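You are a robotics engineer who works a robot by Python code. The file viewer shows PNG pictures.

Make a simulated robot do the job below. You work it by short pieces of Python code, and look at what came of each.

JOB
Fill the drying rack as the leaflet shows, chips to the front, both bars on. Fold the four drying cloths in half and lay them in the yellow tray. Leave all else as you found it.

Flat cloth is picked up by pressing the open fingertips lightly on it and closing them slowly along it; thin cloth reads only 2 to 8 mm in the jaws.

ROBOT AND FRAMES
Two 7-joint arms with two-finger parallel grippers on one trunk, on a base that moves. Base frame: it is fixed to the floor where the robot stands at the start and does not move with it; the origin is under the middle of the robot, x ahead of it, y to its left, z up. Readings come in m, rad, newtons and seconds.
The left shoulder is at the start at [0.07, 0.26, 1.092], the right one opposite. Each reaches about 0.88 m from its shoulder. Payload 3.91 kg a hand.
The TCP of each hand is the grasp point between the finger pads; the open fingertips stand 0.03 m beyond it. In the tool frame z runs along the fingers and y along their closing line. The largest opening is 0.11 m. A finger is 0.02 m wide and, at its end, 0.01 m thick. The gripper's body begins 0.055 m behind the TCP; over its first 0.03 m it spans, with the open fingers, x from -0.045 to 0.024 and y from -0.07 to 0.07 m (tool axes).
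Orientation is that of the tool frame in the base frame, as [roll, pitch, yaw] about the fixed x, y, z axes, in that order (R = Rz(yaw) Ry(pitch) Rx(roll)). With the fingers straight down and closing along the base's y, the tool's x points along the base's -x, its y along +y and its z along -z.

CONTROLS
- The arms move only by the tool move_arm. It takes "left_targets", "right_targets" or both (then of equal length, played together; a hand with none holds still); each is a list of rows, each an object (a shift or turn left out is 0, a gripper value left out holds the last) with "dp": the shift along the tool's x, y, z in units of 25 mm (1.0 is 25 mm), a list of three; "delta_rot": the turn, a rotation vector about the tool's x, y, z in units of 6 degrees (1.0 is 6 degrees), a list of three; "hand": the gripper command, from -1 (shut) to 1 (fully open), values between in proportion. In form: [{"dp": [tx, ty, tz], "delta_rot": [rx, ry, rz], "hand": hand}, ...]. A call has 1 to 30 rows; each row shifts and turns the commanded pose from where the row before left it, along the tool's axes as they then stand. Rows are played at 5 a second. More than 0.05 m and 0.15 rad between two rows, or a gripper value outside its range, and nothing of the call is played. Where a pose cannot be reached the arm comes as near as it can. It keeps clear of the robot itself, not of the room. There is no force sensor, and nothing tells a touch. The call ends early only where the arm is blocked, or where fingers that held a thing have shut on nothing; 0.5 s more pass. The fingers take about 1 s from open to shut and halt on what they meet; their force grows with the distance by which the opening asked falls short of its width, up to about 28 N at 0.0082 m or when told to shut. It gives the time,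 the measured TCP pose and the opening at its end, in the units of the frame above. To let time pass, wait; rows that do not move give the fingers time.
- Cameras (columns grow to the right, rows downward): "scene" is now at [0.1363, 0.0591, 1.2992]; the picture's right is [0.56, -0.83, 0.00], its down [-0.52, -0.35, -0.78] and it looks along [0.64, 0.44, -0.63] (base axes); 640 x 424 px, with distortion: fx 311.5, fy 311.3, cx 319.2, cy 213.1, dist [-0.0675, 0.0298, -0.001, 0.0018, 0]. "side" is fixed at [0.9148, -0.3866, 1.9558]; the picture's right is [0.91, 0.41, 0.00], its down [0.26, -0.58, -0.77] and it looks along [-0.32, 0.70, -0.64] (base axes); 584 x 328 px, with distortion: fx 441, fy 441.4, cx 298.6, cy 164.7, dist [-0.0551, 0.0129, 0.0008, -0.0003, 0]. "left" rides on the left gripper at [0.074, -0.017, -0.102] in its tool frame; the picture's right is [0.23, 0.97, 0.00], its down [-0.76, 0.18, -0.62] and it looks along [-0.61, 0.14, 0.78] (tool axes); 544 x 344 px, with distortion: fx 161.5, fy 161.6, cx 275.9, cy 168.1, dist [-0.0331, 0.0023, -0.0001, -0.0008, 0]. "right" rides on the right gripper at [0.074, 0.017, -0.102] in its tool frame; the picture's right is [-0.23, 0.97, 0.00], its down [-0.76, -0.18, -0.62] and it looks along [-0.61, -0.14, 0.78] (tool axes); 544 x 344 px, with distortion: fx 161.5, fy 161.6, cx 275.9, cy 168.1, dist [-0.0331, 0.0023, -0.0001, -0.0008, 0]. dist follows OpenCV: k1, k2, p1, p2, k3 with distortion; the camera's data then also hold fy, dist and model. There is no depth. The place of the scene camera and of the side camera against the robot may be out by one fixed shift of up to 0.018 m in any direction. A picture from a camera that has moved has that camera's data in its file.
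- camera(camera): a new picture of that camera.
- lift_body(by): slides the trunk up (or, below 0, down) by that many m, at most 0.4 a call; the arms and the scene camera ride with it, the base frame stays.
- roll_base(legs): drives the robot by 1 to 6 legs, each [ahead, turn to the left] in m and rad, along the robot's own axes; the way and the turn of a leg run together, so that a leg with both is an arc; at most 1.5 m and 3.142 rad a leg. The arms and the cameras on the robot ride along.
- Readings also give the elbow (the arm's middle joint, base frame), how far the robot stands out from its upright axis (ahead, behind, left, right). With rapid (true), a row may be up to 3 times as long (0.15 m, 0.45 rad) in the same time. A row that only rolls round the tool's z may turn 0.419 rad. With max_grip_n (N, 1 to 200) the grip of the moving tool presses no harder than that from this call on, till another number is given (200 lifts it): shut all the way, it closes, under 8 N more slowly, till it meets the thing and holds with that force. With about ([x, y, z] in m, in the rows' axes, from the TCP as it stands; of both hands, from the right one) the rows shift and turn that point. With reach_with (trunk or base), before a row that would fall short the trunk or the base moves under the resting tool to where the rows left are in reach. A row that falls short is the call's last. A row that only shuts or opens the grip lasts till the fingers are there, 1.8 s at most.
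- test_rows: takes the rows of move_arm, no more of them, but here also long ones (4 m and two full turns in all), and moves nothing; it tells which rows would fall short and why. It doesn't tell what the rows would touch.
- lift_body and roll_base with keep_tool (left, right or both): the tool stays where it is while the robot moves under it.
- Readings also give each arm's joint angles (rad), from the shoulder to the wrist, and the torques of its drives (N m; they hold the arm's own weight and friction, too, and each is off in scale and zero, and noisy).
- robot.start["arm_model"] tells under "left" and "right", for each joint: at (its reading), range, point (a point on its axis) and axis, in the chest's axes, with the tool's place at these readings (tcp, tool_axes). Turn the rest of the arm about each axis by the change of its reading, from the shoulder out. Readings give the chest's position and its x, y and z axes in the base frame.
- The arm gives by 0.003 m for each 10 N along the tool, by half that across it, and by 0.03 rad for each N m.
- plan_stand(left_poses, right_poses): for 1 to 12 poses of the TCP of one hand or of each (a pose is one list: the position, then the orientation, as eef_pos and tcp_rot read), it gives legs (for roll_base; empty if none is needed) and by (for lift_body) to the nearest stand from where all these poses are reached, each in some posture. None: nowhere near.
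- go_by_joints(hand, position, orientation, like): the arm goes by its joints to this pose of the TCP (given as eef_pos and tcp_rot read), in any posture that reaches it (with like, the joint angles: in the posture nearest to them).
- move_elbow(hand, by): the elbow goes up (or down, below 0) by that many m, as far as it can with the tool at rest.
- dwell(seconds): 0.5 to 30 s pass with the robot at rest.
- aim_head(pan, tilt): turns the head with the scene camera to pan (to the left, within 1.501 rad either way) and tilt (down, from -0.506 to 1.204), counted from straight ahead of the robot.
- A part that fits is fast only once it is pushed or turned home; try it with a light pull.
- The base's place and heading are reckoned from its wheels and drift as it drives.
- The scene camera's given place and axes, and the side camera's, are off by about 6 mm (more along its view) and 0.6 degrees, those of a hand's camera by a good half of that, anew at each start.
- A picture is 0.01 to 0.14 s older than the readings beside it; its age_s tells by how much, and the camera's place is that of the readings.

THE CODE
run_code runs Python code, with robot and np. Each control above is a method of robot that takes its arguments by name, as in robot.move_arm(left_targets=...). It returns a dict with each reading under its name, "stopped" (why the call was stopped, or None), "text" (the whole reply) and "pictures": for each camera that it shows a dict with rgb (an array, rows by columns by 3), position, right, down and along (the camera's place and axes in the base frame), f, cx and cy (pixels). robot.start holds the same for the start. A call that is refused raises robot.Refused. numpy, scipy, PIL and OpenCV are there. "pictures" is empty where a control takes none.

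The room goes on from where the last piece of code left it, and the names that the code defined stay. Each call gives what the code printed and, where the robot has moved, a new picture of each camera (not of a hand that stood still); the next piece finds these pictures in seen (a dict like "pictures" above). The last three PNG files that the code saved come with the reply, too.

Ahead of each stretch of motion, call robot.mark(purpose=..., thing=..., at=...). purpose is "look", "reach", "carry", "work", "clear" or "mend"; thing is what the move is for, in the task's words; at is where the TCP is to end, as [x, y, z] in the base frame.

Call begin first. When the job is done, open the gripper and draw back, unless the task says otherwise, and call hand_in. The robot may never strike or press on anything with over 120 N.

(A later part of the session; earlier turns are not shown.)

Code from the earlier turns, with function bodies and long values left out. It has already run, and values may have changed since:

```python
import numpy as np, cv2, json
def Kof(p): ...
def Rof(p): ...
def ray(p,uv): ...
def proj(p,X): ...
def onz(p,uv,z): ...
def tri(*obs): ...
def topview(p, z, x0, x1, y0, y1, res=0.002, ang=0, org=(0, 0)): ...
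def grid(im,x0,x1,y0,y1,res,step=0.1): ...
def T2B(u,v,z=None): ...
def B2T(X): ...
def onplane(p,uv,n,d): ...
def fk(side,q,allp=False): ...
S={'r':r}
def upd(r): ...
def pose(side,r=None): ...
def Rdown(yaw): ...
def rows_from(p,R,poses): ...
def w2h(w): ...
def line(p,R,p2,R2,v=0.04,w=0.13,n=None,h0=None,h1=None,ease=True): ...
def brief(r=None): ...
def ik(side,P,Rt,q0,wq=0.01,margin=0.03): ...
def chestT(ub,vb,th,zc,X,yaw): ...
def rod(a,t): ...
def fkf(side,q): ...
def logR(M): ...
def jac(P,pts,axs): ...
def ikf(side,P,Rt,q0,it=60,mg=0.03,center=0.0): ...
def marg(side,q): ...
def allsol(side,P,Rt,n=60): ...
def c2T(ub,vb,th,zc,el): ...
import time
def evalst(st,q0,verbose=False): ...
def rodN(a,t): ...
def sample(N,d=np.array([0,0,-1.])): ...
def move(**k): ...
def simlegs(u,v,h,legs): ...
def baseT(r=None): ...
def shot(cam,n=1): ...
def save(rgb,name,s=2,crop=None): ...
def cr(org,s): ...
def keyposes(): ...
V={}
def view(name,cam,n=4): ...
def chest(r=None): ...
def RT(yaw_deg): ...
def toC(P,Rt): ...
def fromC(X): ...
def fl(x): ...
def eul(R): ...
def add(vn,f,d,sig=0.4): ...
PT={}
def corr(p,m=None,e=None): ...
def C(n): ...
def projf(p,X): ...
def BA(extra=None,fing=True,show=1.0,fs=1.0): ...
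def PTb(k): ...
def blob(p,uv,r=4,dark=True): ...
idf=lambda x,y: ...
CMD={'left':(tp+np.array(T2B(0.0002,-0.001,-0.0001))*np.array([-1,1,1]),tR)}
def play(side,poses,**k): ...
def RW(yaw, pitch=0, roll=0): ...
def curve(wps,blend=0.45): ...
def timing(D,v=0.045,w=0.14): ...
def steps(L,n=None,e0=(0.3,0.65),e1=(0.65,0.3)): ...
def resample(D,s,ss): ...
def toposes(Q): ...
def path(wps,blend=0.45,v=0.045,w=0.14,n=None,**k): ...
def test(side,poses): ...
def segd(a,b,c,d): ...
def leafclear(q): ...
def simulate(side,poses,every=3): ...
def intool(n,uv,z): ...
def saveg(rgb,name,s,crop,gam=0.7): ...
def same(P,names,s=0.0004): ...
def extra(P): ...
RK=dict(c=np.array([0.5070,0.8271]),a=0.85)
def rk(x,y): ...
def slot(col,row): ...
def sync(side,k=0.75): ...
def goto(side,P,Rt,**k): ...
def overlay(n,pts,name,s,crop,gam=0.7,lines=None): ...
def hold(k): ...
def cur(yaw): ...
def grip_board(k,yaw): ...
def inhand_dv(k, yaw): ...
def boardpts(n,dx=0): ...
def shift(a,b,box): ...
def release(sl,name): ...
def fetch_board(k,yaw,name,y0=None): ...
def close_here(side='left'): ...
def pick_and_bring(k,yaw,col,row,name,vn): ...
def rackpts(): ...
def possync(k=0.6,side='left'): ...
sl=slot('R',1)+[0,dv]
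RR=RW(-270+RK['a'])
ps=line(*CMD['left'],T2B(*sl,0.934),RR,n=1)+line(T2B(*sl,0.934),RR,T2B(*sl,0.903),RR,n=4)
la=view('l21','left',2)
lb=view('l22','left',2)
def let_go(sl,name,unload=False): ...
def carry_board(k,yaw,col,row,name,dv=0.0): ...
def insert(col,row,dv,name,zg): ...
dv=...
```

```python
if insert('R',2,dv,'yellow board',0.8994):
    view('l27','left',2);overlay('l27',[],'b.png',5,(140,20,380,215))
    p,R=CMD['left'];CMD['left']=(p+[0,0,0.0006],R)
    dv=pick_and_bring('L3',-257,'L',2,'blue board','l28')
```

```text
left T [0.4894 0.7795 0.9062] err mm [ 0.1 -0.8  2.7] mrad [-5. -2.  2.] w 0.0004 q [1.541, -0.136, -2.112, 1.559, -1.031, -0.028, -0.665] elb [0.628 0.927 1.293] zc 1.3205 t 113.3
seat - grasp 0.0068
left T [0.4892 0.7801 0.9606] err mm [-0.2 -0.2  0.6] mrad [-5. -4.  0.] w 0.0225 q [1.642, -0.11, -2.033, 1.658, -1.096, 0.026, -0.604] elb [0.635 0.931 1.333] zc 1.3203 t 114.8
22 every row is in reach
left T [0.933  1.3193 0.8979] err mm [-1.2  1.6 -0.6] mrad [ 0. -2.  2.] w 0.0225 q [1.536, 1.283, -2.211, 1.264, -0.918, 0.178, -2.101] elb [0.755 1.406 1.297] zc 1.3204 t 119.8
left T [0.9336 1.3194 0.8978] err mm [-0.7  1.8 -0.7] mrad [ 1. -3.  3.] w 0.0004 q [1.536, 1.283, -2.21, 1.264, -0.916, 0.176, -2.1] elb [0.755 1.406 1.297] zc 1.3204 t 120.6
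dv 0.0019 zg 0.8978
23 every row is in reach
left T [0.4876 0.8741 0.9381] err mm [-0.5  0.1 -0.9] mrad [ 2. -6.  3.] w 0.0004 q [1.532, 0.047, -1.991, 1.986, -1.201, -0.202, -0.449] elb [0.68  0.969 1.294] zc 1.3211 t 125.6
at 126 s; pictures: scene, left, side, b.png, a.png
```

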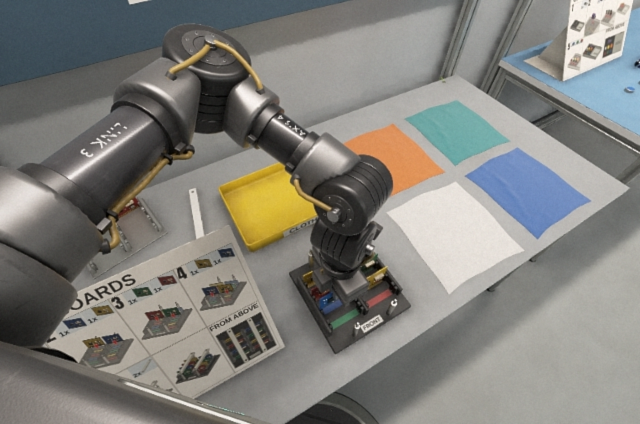

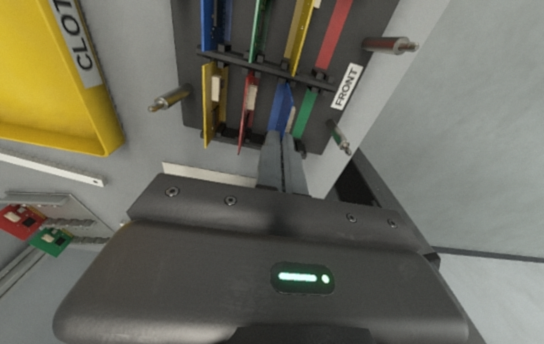

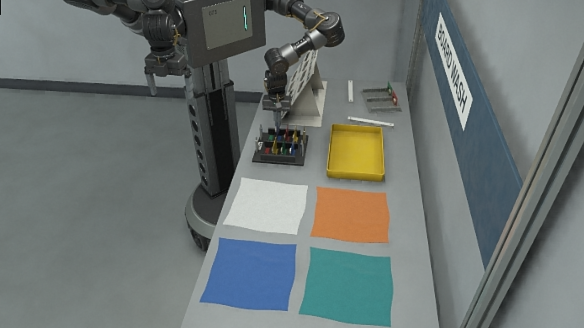

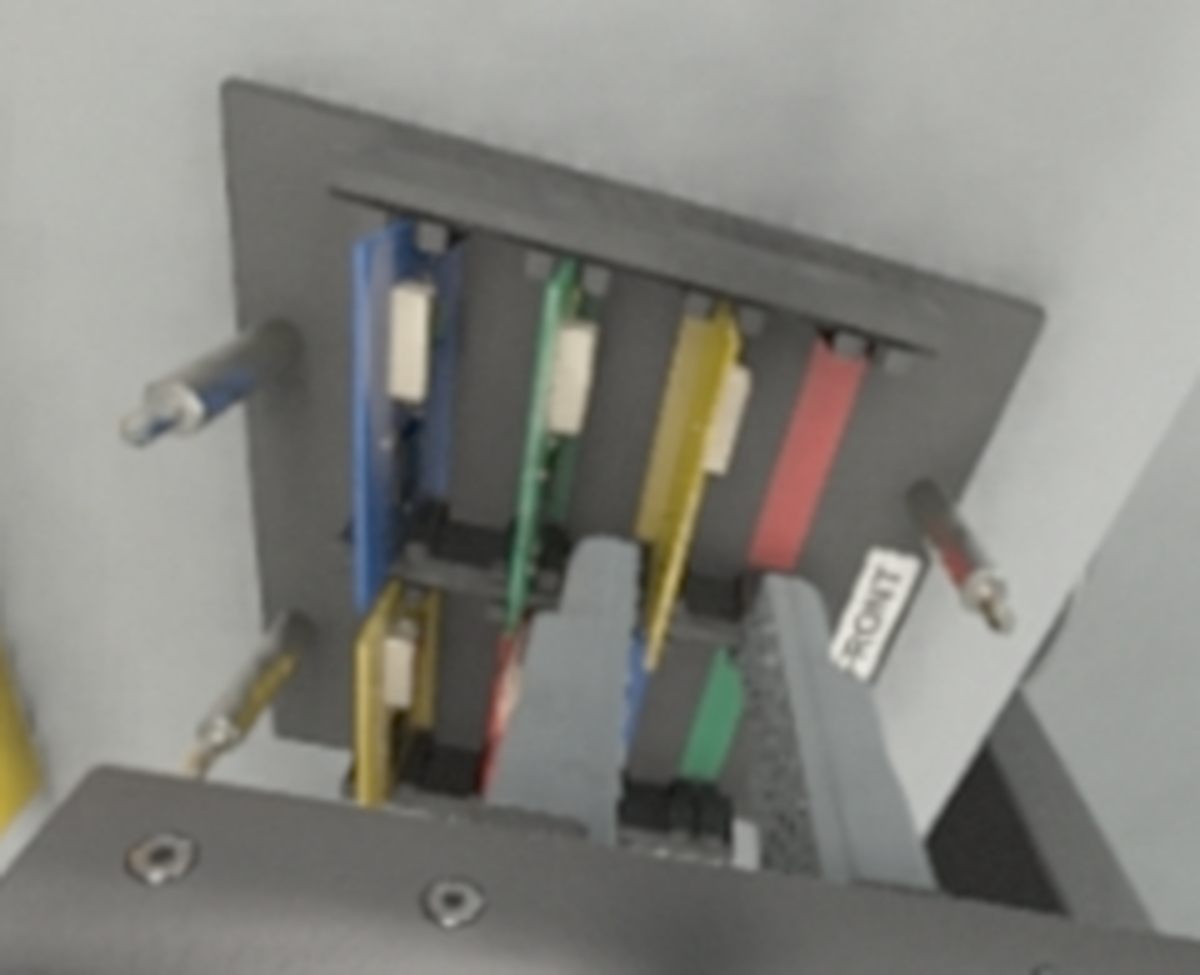

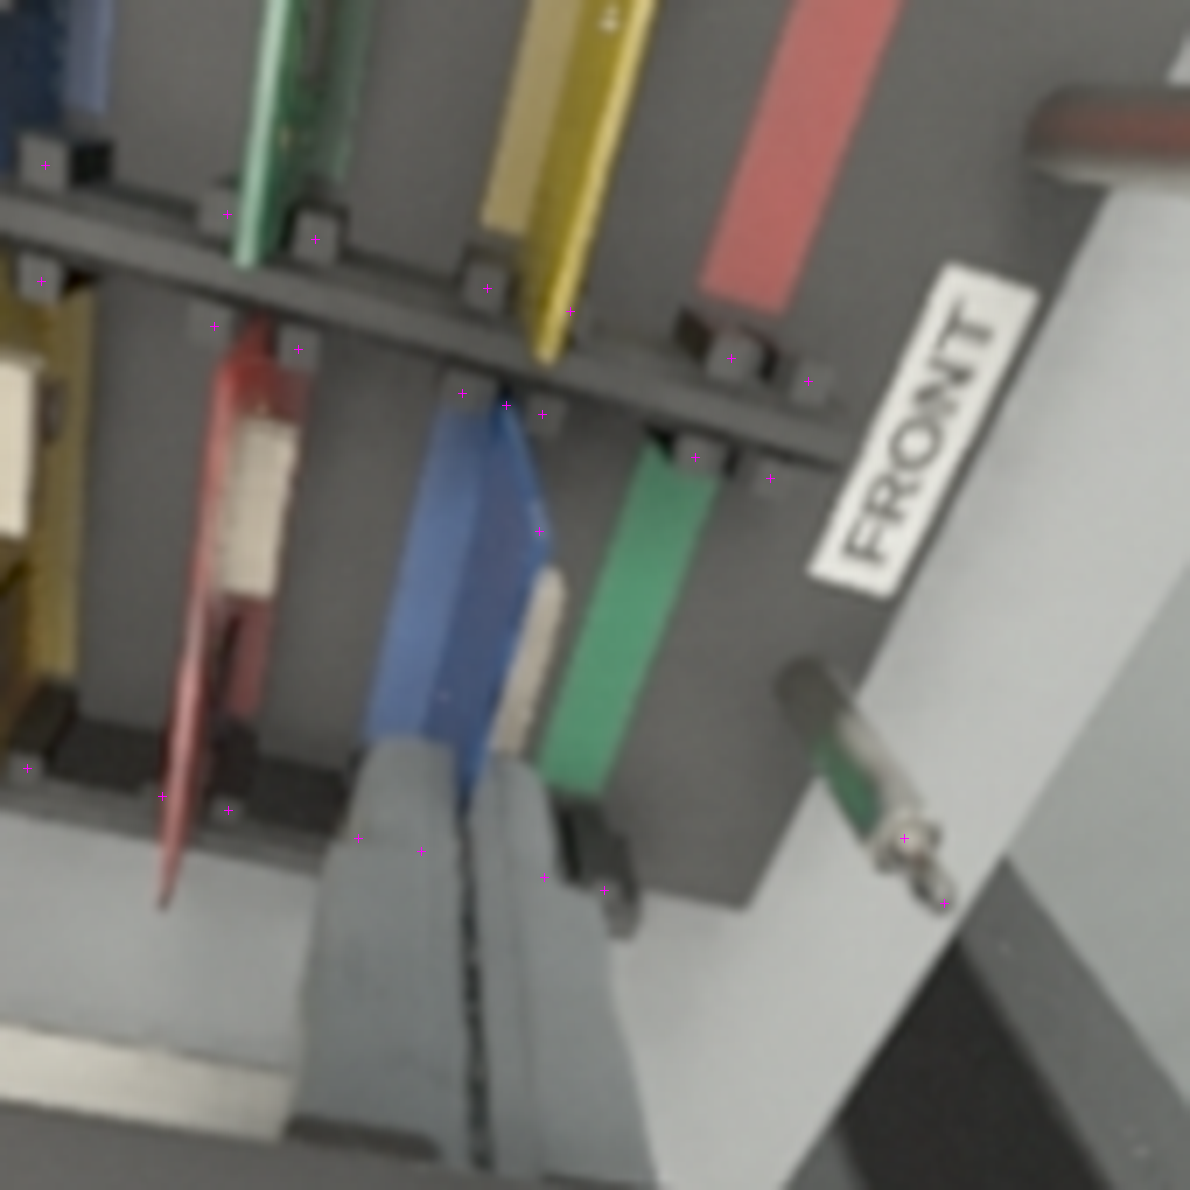

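```python
if insert('L',2,dv,'blue board',0.8978):
    view('l29','left',2);overlay('l29',[],'b.png',5,(140,0,420,185))
    dv=pick_and_bring('R4',-257,'R',3,'red board','l30');zg=V['l30g']['tcp'][2]
```

```text
left T [0.4882 0.8735 0.9048] err mm [ 0.2 -0.1  1.3] mrad [ 0. -7.  3.] w 0.0004 q [1.463, 0.042, -2.03, 1.913, -1.171, -0.258, -0.511] elb [0.677 0.97  1.266] zc 1.3212 t 127.0
seat - grasp 0.007
left T [0.4881 0.8735 0.9603] err mm [-0.   0.   0.3] mrad [ 0. -2.  3.] w 0.0214 q [1.583, 0.054, -1.965, 2.026, -1.21, -0.161, -0.419] elb [0.682 0.97  1.313] zc 1.3203 t 128.3
20 every row is in reach
left T [0.9887 1.2401 0.8982] err mm [-0.7  1.5 -0.3] mrad [1. 4. 5.] w 0.0214 q [1.452, 1.009, -2.15, 0.916, -0.967, 0.34, -2.11] elb [0.785 1.308 1.276] zc 1.3195 t 132.8
left T [0.9893 1.24   0.8981] err mm [-0.1  1.4 -0.4] mrad [2. 2. 5.] w 0.0006 q [1.45, 1.009, -2.15, 0.915, -0.967, 0.339, -2.112] elb [0.785 1.307 1.276] zc 1.3195 t 133.3
dv 0.0014 zg 0.8981
24 every row is in reach
left T [0.4535 0.7829 0.9383] err mm [ 0.1 -0.1 -0.7] mrad [ 2. -2.  5.] w 0.0004 q [1.539, -0.159, -1.976, 1.632, -1.175, -0.054, -0.569] elb [0.618 0.92  1.297] zc 1.3208 t 138.6
at 139 s; pictures: scene, left, side, b.png, a.png
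```

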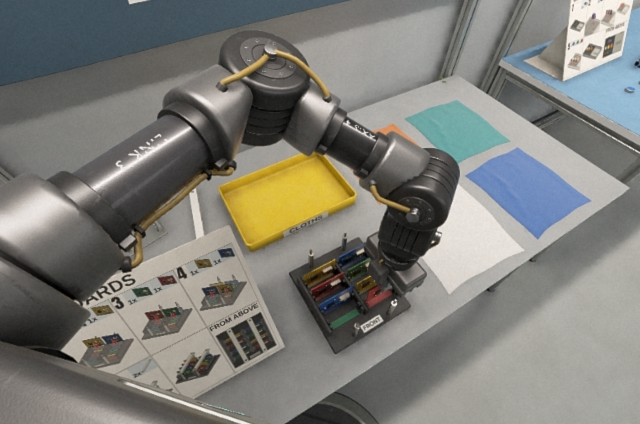

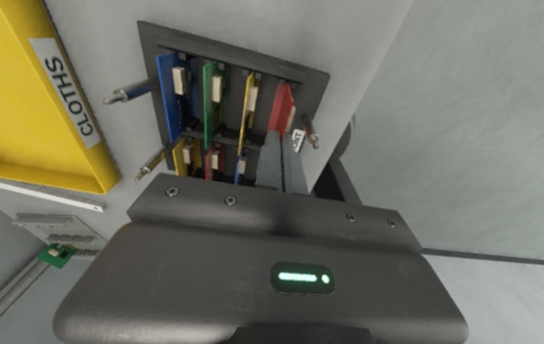

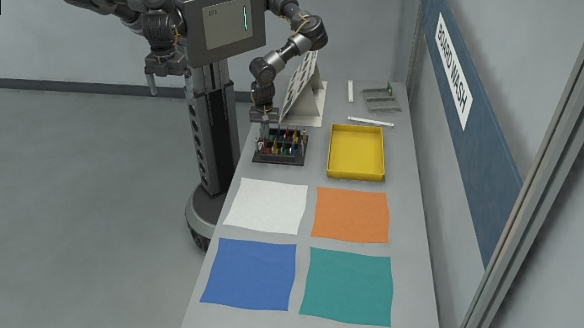

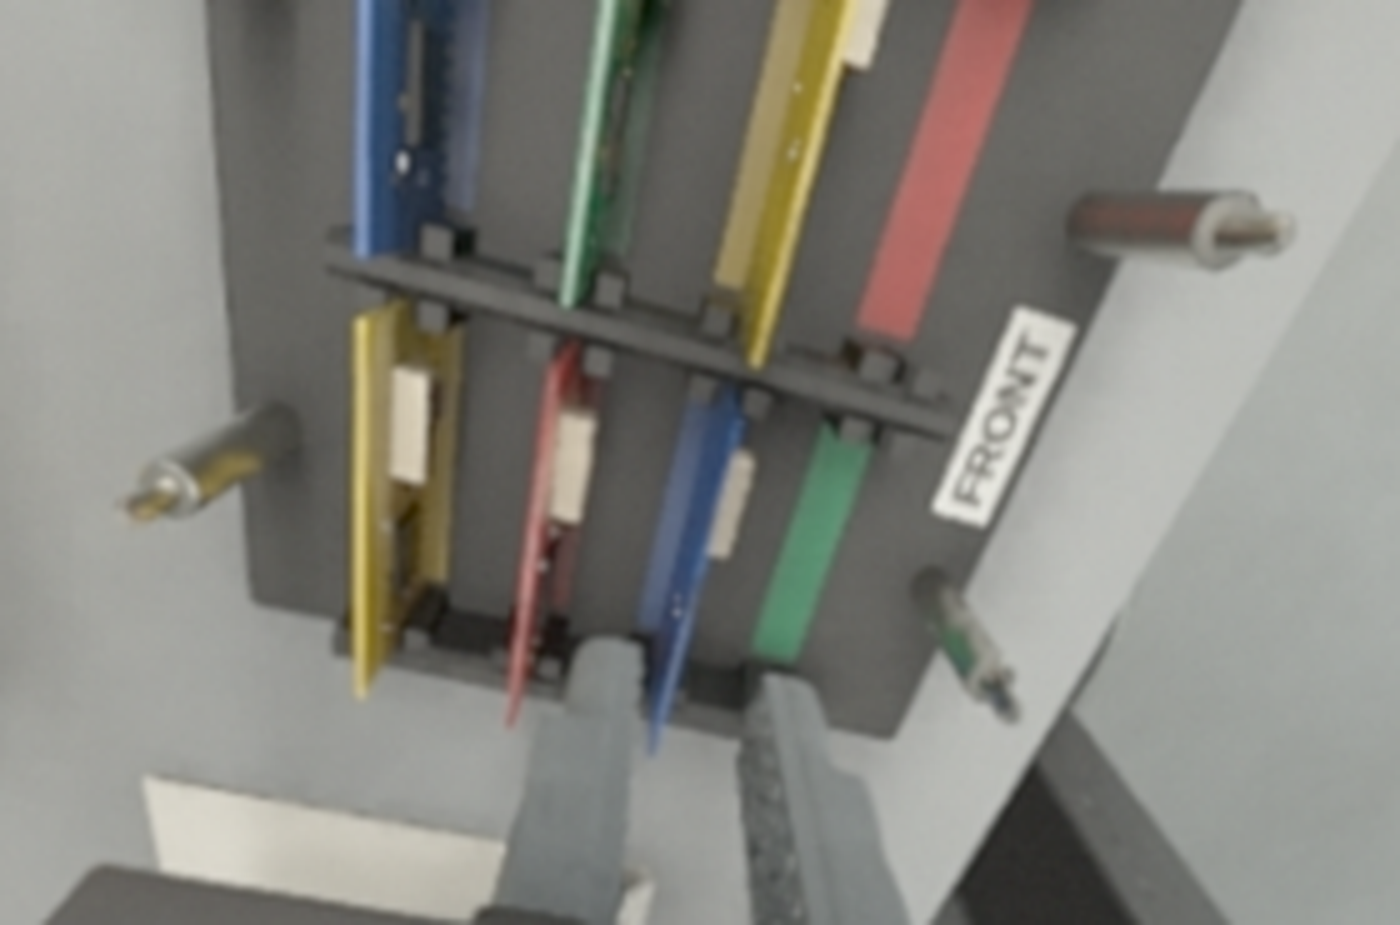

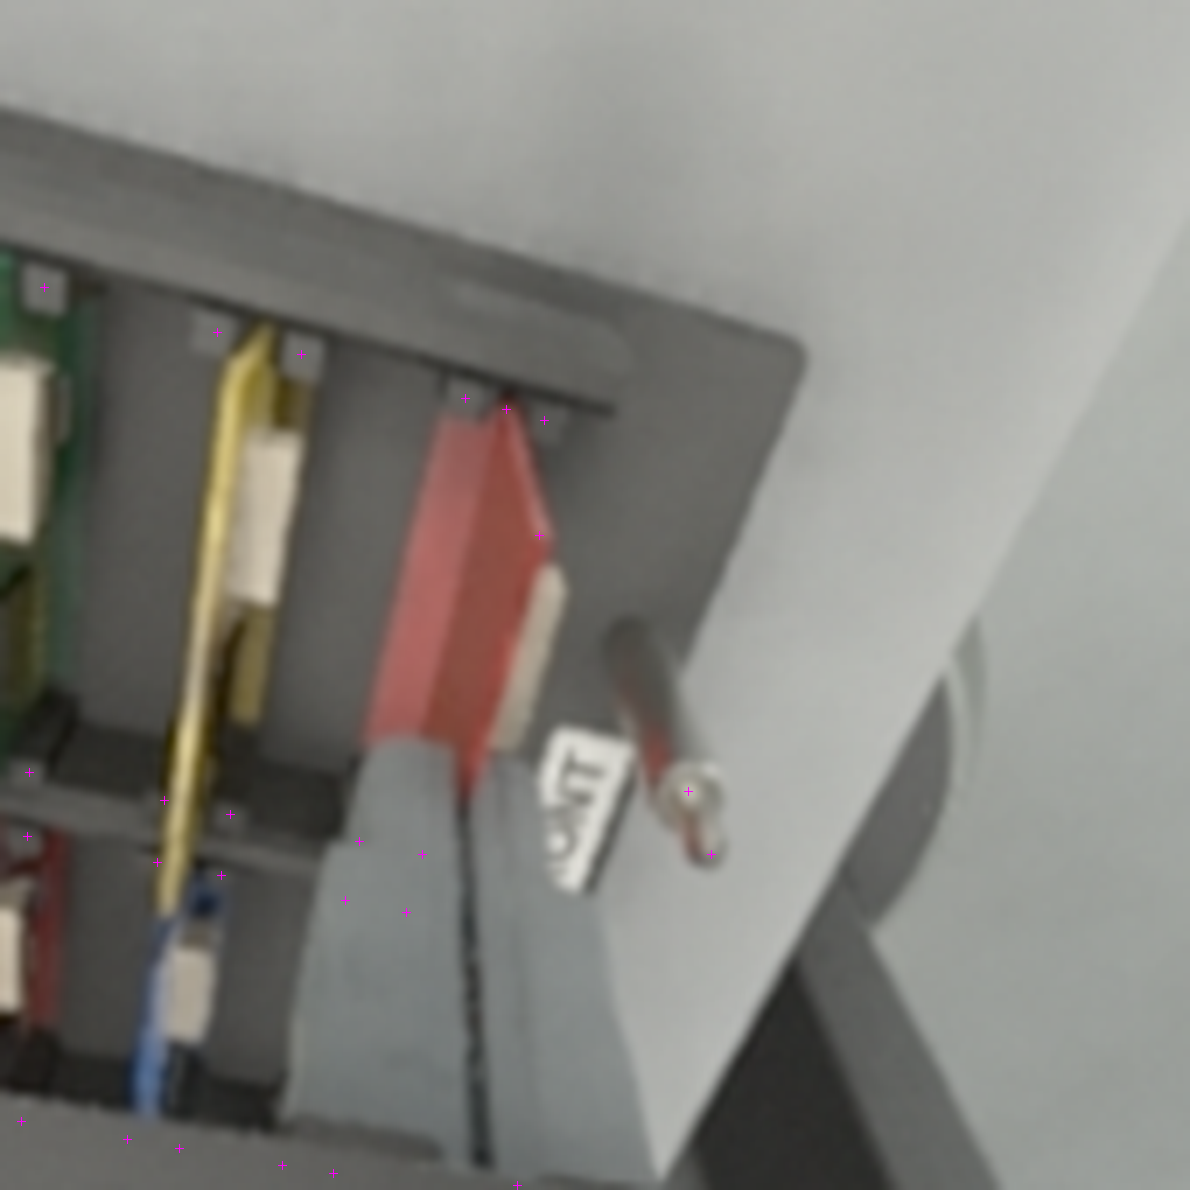

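```python
if insert('R',3,dv+0.0005,'red board',zg):
    view('l31','left',2);overlay('l31',[],'b.png',5,(100,10,360,215))
    dv=pick_and_bring('L4',-257,'L',3,'green board','l32');zg=V['l32g']['tcp'][2]
```

```text
left T [0.4535 0.7829 0.9051] err mm [ 0.1 -0.1  1.6] mrad [ 0. -4.  5.] w 0.0004 q [1.475, -0.173, -2.021, 1.566, -1.138, -0.093, -0.616] elb [0.613 0.92  1.272] zc 1.3209 t 139.9
seat - grasp 0.007
left T [0.4535 0.7831 0.9601] err mm [0.2 0.1 0.1] mrad [ 0. -4.  7.] w 0.0225 q [1.576, -0.15, -1.936, 1.667, -1.208, -0.033, -0.545] elb [0.622 0.921 1.311] zc 1.3207 t 141.4
23 every row is in reach
left T [0.9679 1.3276 0.898 ] err mm [-1.3  1.9 -0.5] mrad [ 0. -0.  5.] w 0.0225 q [1.48, 1.203, -2.192, 1.042, -0.922, 0.304, -2.19] elb [0.766 1.378 1.287] zc 1.3194 t 146.4
left T [0.9684 1.3277 0.8979] err mm [-0.8  1.9 -0.6] mrad [ 0. -2.  5.] w 0.0004 q [1.48, 1.203, -2.192, 1.042, -0.922, 0.302, -2.19] elb [0.766 1.378 1.287] zc 1.3194 t 147.2
dv 0.0021 zg 0.8979
25 every row is in reach
left T [0.4522 0.8738 0.9383] err mm [ 0.1  0.  -0.7] mrad [2. 0. 0.] w 0.0004 q [1.552, -0.049, -2.018, 2.007, -1.171, -0.199, -0.34] elb [0.653 0.945 1.299] zc 1.3199 t 152.7
at 153 s; pictures: scene, left, side, b.png, a.png
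```

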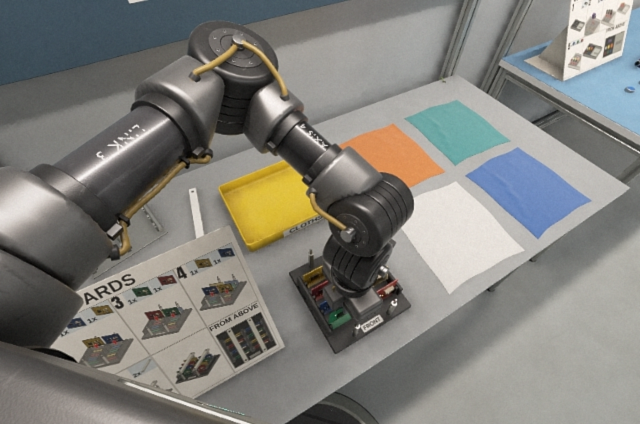

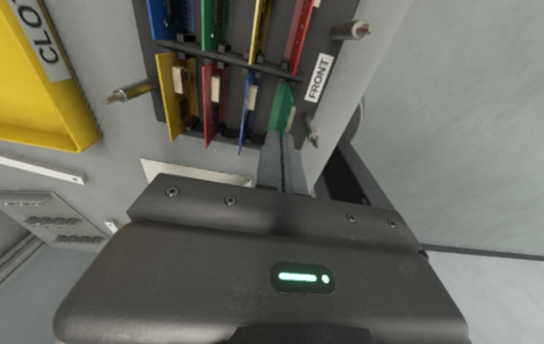

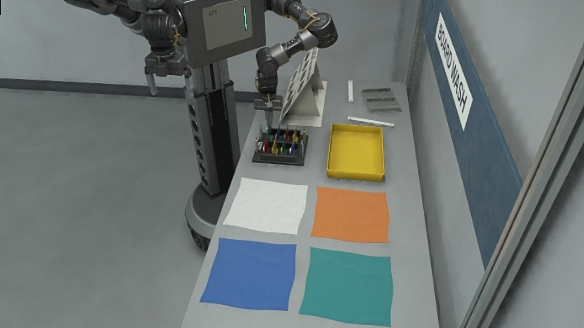

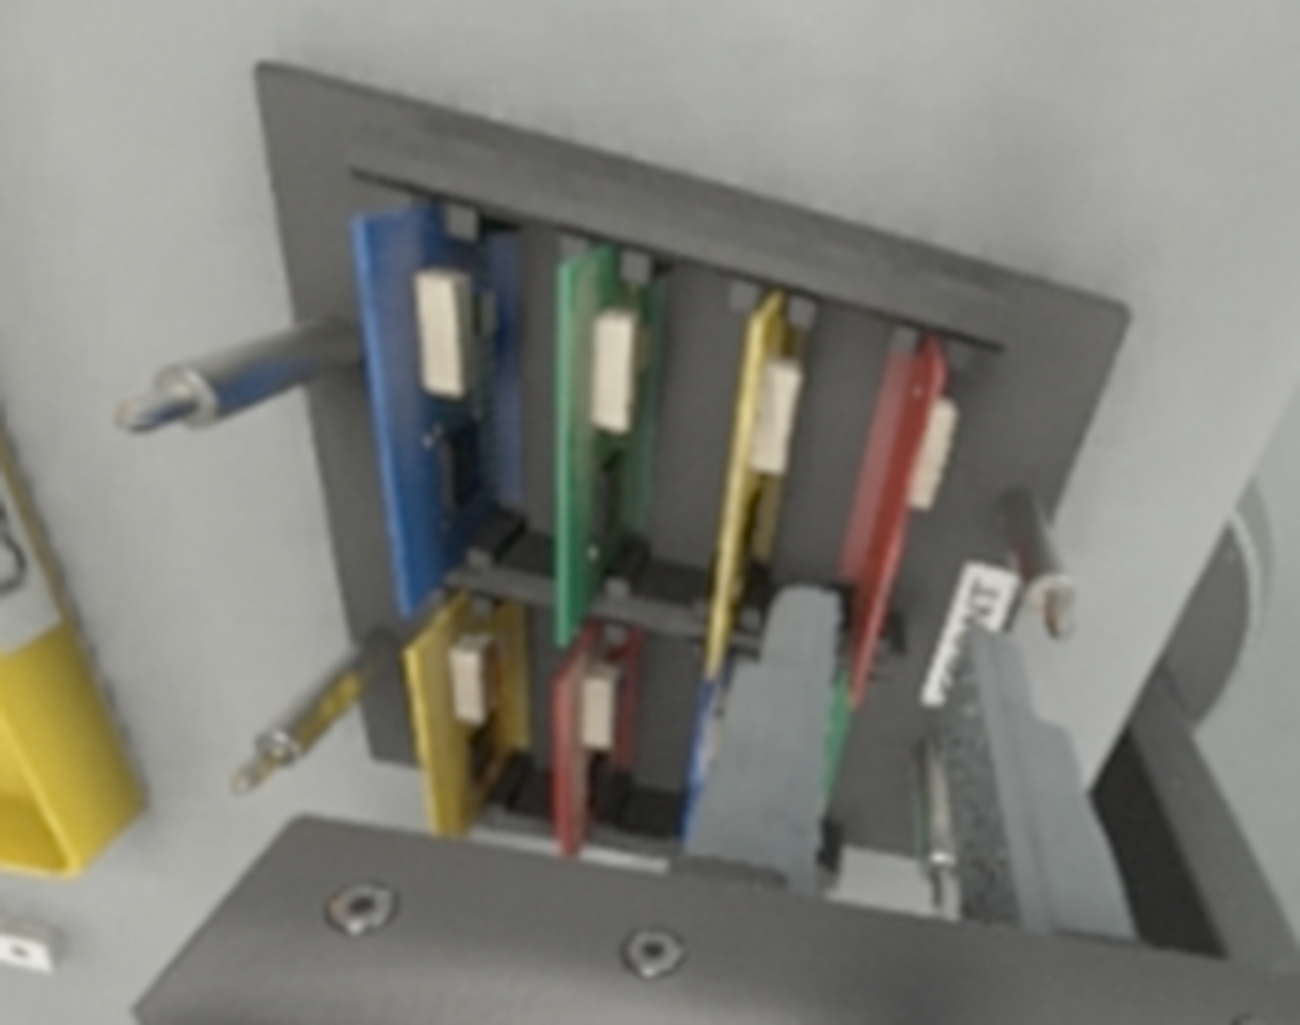

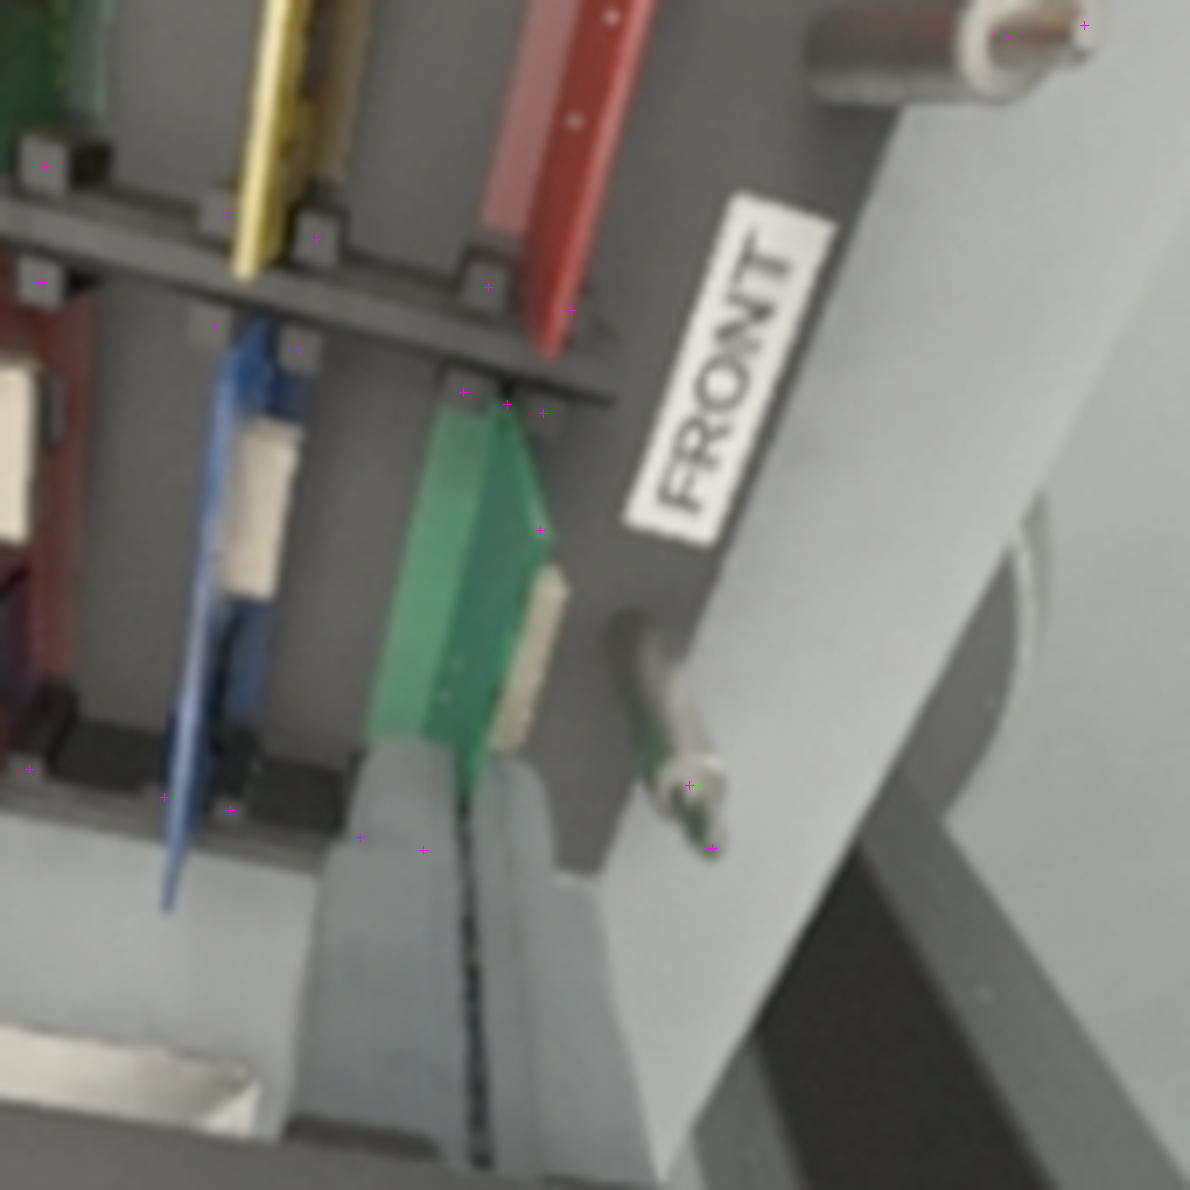

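```python
if insert('L',3,dv,'green board',zg):
    view('l33','left',3);overlay('l33',[],'a.png',4,(0,0,400,260))
saveg(V['l6']['rgb'],'b.png',10,(160,0,230,80),1.0)
saveg(V['l32']['rgb'],'c.png',8,(0,140,130,260),1.0)
```

```text
left T [0.4524 0.873  0.9049] err mm [ 0.3 -0.2  1.4] mrad [ 0. -4.  0.] w 0.0004 q [1.478, -0.054, -2.063, 1.934, -1.145, -0.253, -0.405] elb [0.651 0.946 1.271] zc 1.3201 t 154.2
seat - grasp 0.007
left T [0.4521 0.8731 0.9588] err mm [-0.  -0.2 -1.2] mrad [ 0. -4.  0.] w 0.0214 q [1.6, -0.049, -1.991, 2.046, -1.18, -0.162, -0.305] elb [0.653 0.945 1.318] zc 1.3195 t 155.6
at 156 s; pictures: scene, left, side, a.png, b.png, c.png
```

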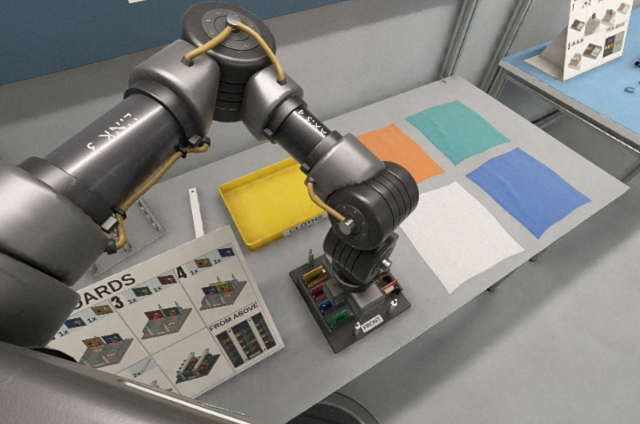

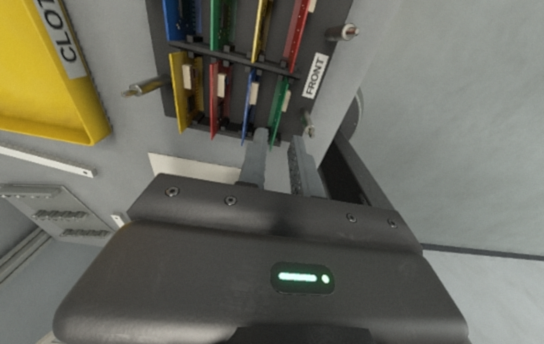

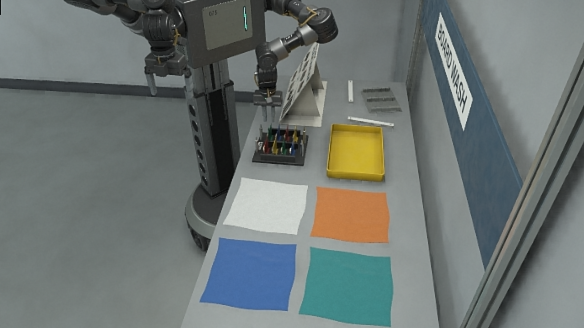

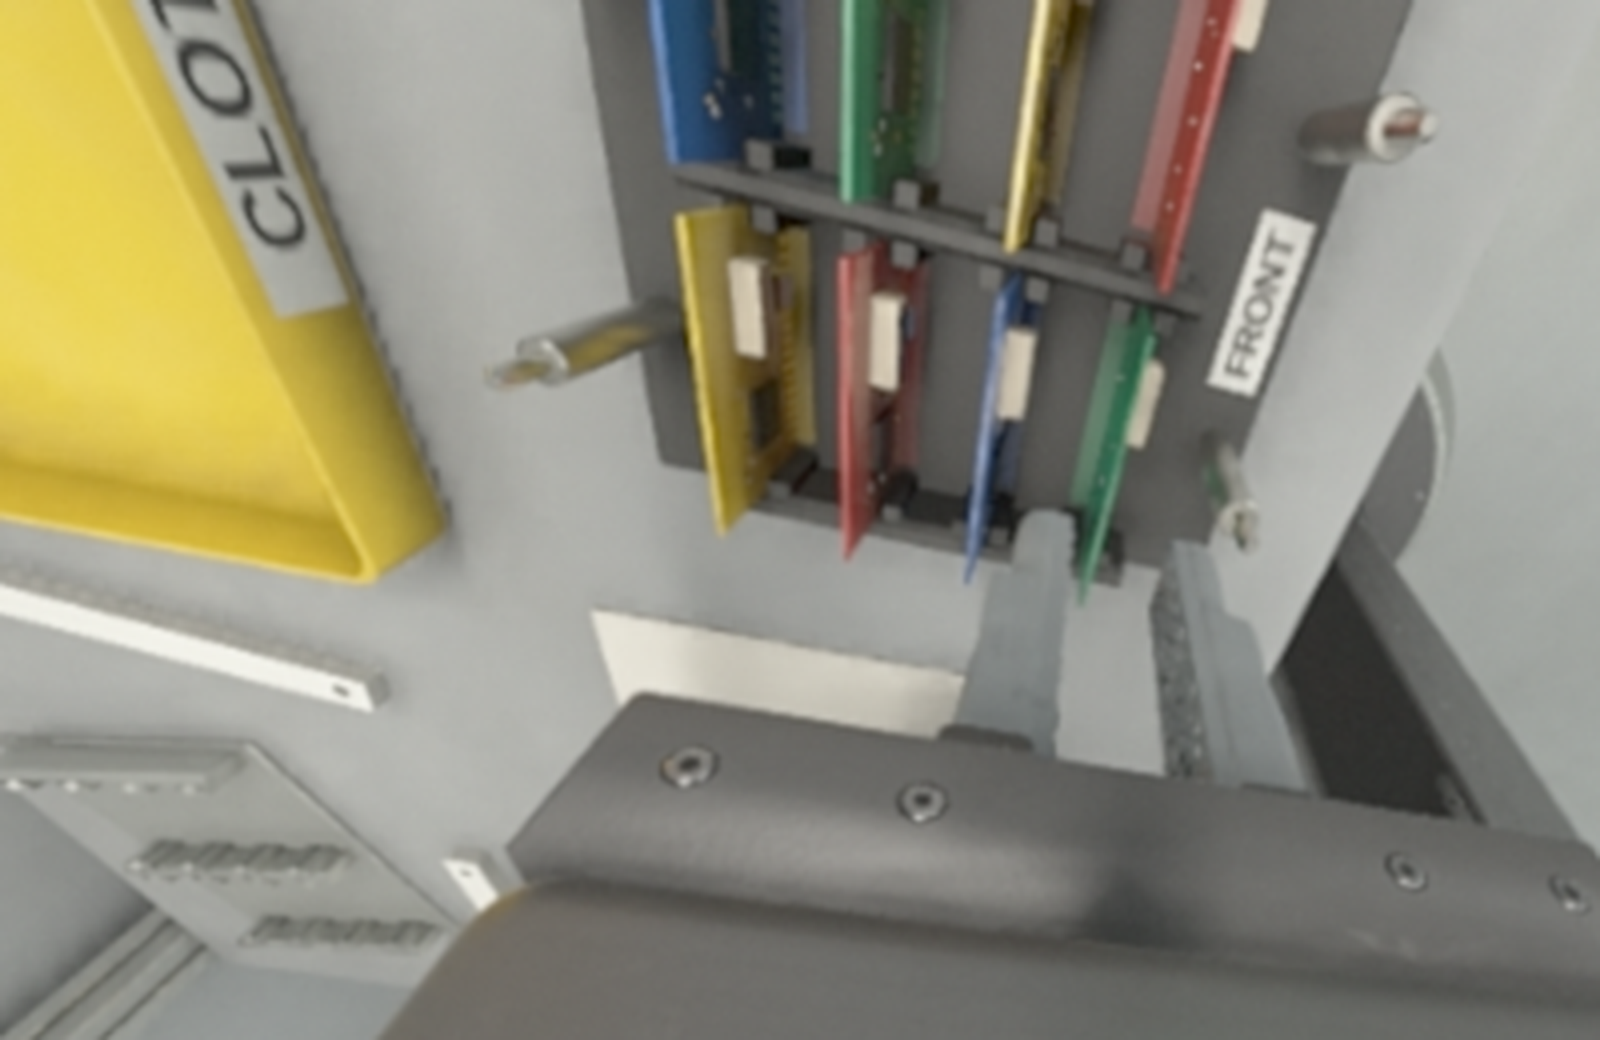

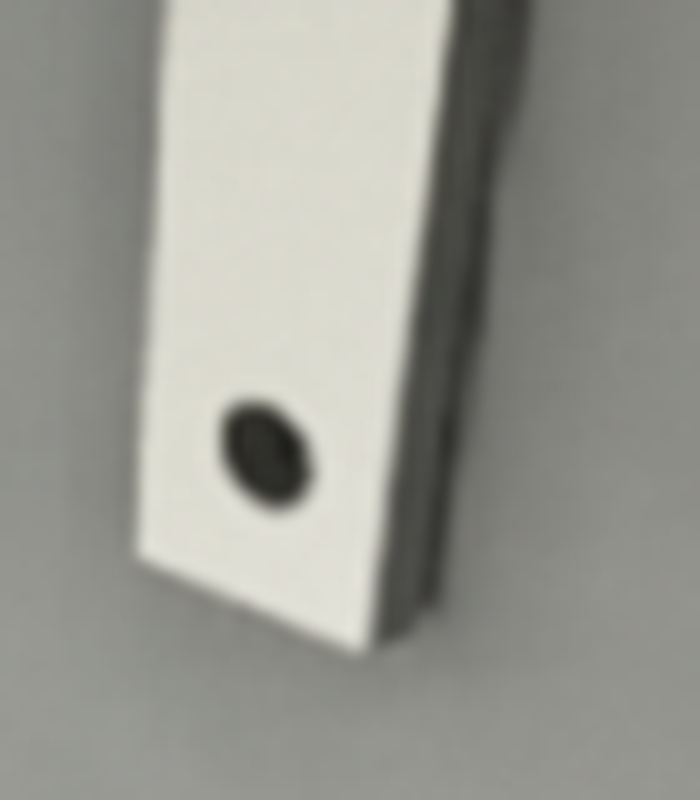

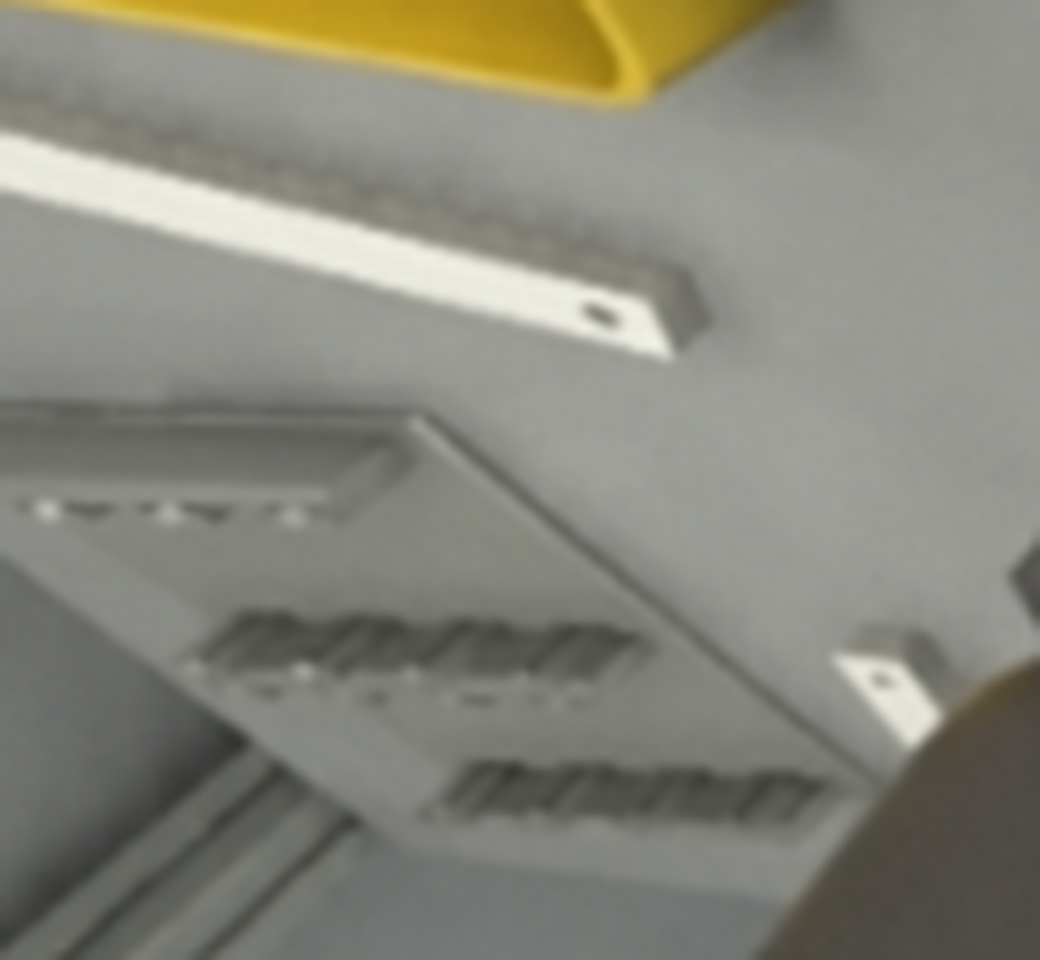

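```python
add('l31',cr((100,10),5),{'sBR':(187,397),'pBR':(128,412),'sBL':(277,747),'pBL':(240,780),'sFR':(1052,600),'pFR':(1061,625),'sFL':(940,860),'kBR':(255,60),'kFR':(1132,312)},0.5)
add('l33',cr((0,0),4),{'sBL':(540,362),'pBL':(493,373),'sFR':(1397,127),'pFR':(1429,123),'sFL':(1240,520),'pFL':(1245,542),'aBR':(1266,207),'aFR':(1317,223),'aFL':(1250,397),'aBL':(1206,385),'kBL':(660,462)},0.5)
add('l29',cr((140,0),5),{'sBL':(170,487),'pBL':(122,510),'sFR':(1228,230),'pFR':(1286,229),'sFL':(993,678),'pFL':(1012,712),'aBR':(1020,305),'aFR':(1078,323),'aFL':(982,527),'aBL':(932,513),'kBL':(252,602),'kFL':(893,741)},0.5)
add('l32',cr((215,25),7),{'sFL':(692,790),'pFL':(715,848),'sFR':(1012,35),'pFR':(1088,30),'aBR':(739,190),'aFR':(838,222),'aFL':(708,550),'aBL':(622,522)},0.5)
add('l32',cr((0,140),8),{'b2a':(600,315),'b1a':(881,680)},0.3)
add('l33',idf,{'b2a':blob(V['l33'],(85,172),2),'b1a':blob(V['l33'],(116,218),2)},0.3)
def extra2(P):
    o=extra(P)
    for k in('BR','BL','FR','FL'):o+=list((P['p'+k]-P['s'+k])[:2]/0.0003)
    o+=list((P['sBR']-P['sBL']-P['sFR']+P['sFL'])[:2]/0.0003)+[(P['sBR']-P['sBL'])@(P['sBR']-P['sFR'])/0.184/0.0003]
    return o
t0=time.time();sdv=BA(extra2,show=1.3);print(time.time()-t0)
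for k in ['sBR','sFR','sBL','sFL','pBR','aBR','b1a','b1c1','b1c2','b2a','b2b']:print(k,B2T(PT[k]),(sdv[k]*1000).round(1))
print('pin span',np.linalg.norm(PT['sBR']-PT['sFR']),np.linalg.norm(PT['sBR']-PT['sBL']),'holes',np.linalg.norm(PT['b2a']-PT['b2b']))
def below(vn,top,bot,zt):
    A=onz(C(vn),top,zt);o,d=ray(C(vn),bot);t=((A-o)[:2]@d[:2])/(d[:2]@d[:2]);return B2T(A),(o+t*d)[2]
zt=PT['b1a'][2];f=cr((160,0),10);g=cr((0,140),8)
print(below('l6',f(366,657),f(440,605),zt),below('l32',g(675,358),g(712,320),zt),below('l32',g(645,298),g(685,262),zt))
print('hole',[B2T(onz(C('l6'),f(*x),zt)) for x in [(219,440),(314,468),(255,397),(280,511)]])
print('bar1 far hole',B2T(onz(C('l3'),cr((225,0),7)(835,60),zt)))
```

```text
rms px 0.35 fing [[0.9, 0.3], [0.6, 2.3], [-0.7, -0.4], [-0.6, 1.0], [1.9, -0.1], [-0.7, -0.8], [-0.8, 0.5], [-0.1, -0.1]]
left [-0.0022  0.0006  0.0003 -0.0109  0.0053 -0.0039] +- [0.0003 0.0005 0.0008 0.0014 0.001  0.0011]
scene [-0.0037 -0.0018 -0.0017  0.0085  0.0044 -0.0022] +- [0.0022 0.0026 0.0015 0.0037 0.003  0.0019]
big [('l4', 'pBL', [0.6, -1.3]), ('l4', 'kBL', [-1.4, 0.6]), ('l7', 'L2r', [1.6, 0.0]), ('l33', 'pBL', [-0.1, 1.5])]
6.550826549530029
sBR [0.5994 0.7832 0.8897] [0.3 0.3 1. ]
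sFR [0.4152 0.7807 0.89  ] [0.5 0.4 1. ]
sBL [0.5984 0.8729 0.8899] [0.3 0.4 1. ]
sFL [0.4144 0.8705 0.8895] [0.5 0.4 1. ]
pBR [0.5996 0.7828 0.9067] [0.3 0.4 0.9]
aBR [0.4224 0.8002 0.8287] [0.5 0.4 1. ]
b1a [0.7826 1.2439 0.8305] [0.4 0.3 1. ]
b1c1 [0.7732 1.2312 0.8306] [0.5 0.5 1. ]
b1c2 [0.7938 1.2325 0.8305] [0.4 0.4 1. ]
b2a [0.7867 1.0855 0.8305] [0.3 0.5 0.9]
b2b [0.9679 1.057  0.8306] [0.7 0.6 1. ]
pin span 0.18416367337076514 0.08970884560138687 holes 0.18335686153189945
(array([0.7931, 1.2322, 0.8305]), np.float64(0.8085829818158191)) (array([0.7755, 1.0969, 0.8305]), np.float64(0.8185181391930043)) (array([0.7727, 1.0762, 0.8305]), np.float64(0.8188445204371627))
hole [array([0.7788, 1.2432, 0.8305]), array([0.7865, 1.2447, 0.8305]), array([0.7812, 1.2476, 0.8305]), array([0.7844, 1.2403, 0.8305])]
bar1 far hole [0.7733 1.4271 0.8305]
at 156 s; pictures: none, as the robot has not moved
```

```python
ZT=0.8186
p=C('l33')
for x in (0.092,0.085,0.08,0.074): print(x,projf(p,p['tcp']+p['Rt']@np.array([x,0,0.02])).round(1))
A,B=B2T(PT['b2a']),B2T(PT['b2b']);d=(B-A)[:2];a2=np.degrees(np.arctan2(d[1],d[0]));c2=(A+B)[:2]/2;e2=d/np.linalg.norm(d);print(c2,a2)
g2=c2+0.01*e2;yb=a2-180
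c=cur(-270+RK['a'])
ps=path([c+[0.022],[0.78,0.86,0.975,-225,0,0,0.04],[*g2,0.93,yb,0,0,0.045],[*g2,0.895,yb,0,0,0.045]],blend=[0.45,0.03],v=0.048,w=0.147)
test('left',ps);simulate('left',ps,4)
```

```text
0.092 [[316.9   5.9]]
0.085 [[312.4  21.9]]
0.08 [[309.3  32.6]]
0.074 [[305.9  44.7]]
[0.8773 1.0712] -8.947070793390667
14 every row is in reach
0 [0.466 0.873 0.961] [ 1.61 -0.01 -1.99  2.04 -1.17 -0.15 -0.32] 0.0 el [0.66 0.95 1.32] [np.float64(0.236), np.float64(0.221), np.float64(0.214), np.float64(0.169)]
4 [0.641 0.866 0.969] [ 1.65  0.32 -2.03  1.79 -1.13 -0.01 -0.47] 0.0 el [0.74 1.05 1.34] [np.float64(0.244), np.float64(0.207), np.float64(0.164), np.float64(0.146)]
8 [0.813 0.931 0.96 ] [ 1.64  0.58 -2.08  1.46 -1.1   0.11 -0.49] 0.0 el [0.78 1.14 1.33] [np.float64(0.239), np.float64(0.246), np.float64(0.221), np.float64(0.211)]
12 [0.887 1.07  0.909] [ 1.54  0.86 -2.11  1.39 -1.01  0.08 -0.41] 0.0 el [0.79 1.25 1.3 ] [np.float64(0.222), np.float64(0.269), np.float64(0.27), np.float64(0.27)]
13 [0.887 1.07  0.895] [ 1.51  0.85 -2.12  1.36 -0.98  0.08 -0.41] 0.0 el [0.79 1.24 1.29] [np.float64(0.217), np.float64(0.262), np.float64(0.269), np.float64(0.27)]
at 156 s; pictures: scene, side
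```

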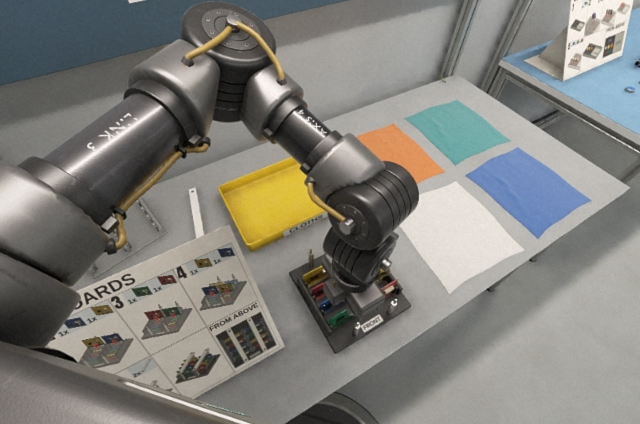

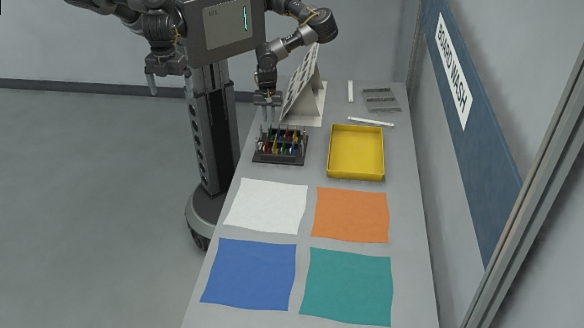

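```python
g2=c2+0.006*e2
robot.mark(purpose="reach",thing="first bar",at=fl(T2B(*g2,0.851)))
ps=path([c+[0.022],[0.78,0.86,0.98,-225,0,0,0.04],[*g2,0.935,yb,0,0,0.045],[*g2,0.905,yb,0,0,0.045]],blend=[0.45,0.03],v=0.048,w=0.147)
play('left',ps)
view('l34','left',4);overlay('l34',[PT['b2a'],PT['b2b'],PT['b2c1'],PT['b2c2']],'a.png',5,(190,0,400,205),gam=1)
```

```text
left T [0.8826 1.0717 0.9048] err mm [-0.6  1.4 -0.2] mrad [1. 2. 0.] w 0.0445 q [1.524, 0.869, -2.096, 1.4, -1.012, 0.063, -0.403] elb [0.793 1.252 1.293] zc 1.321 t 158.9
at 159 s; pictures: scene, left, side, a.png
```

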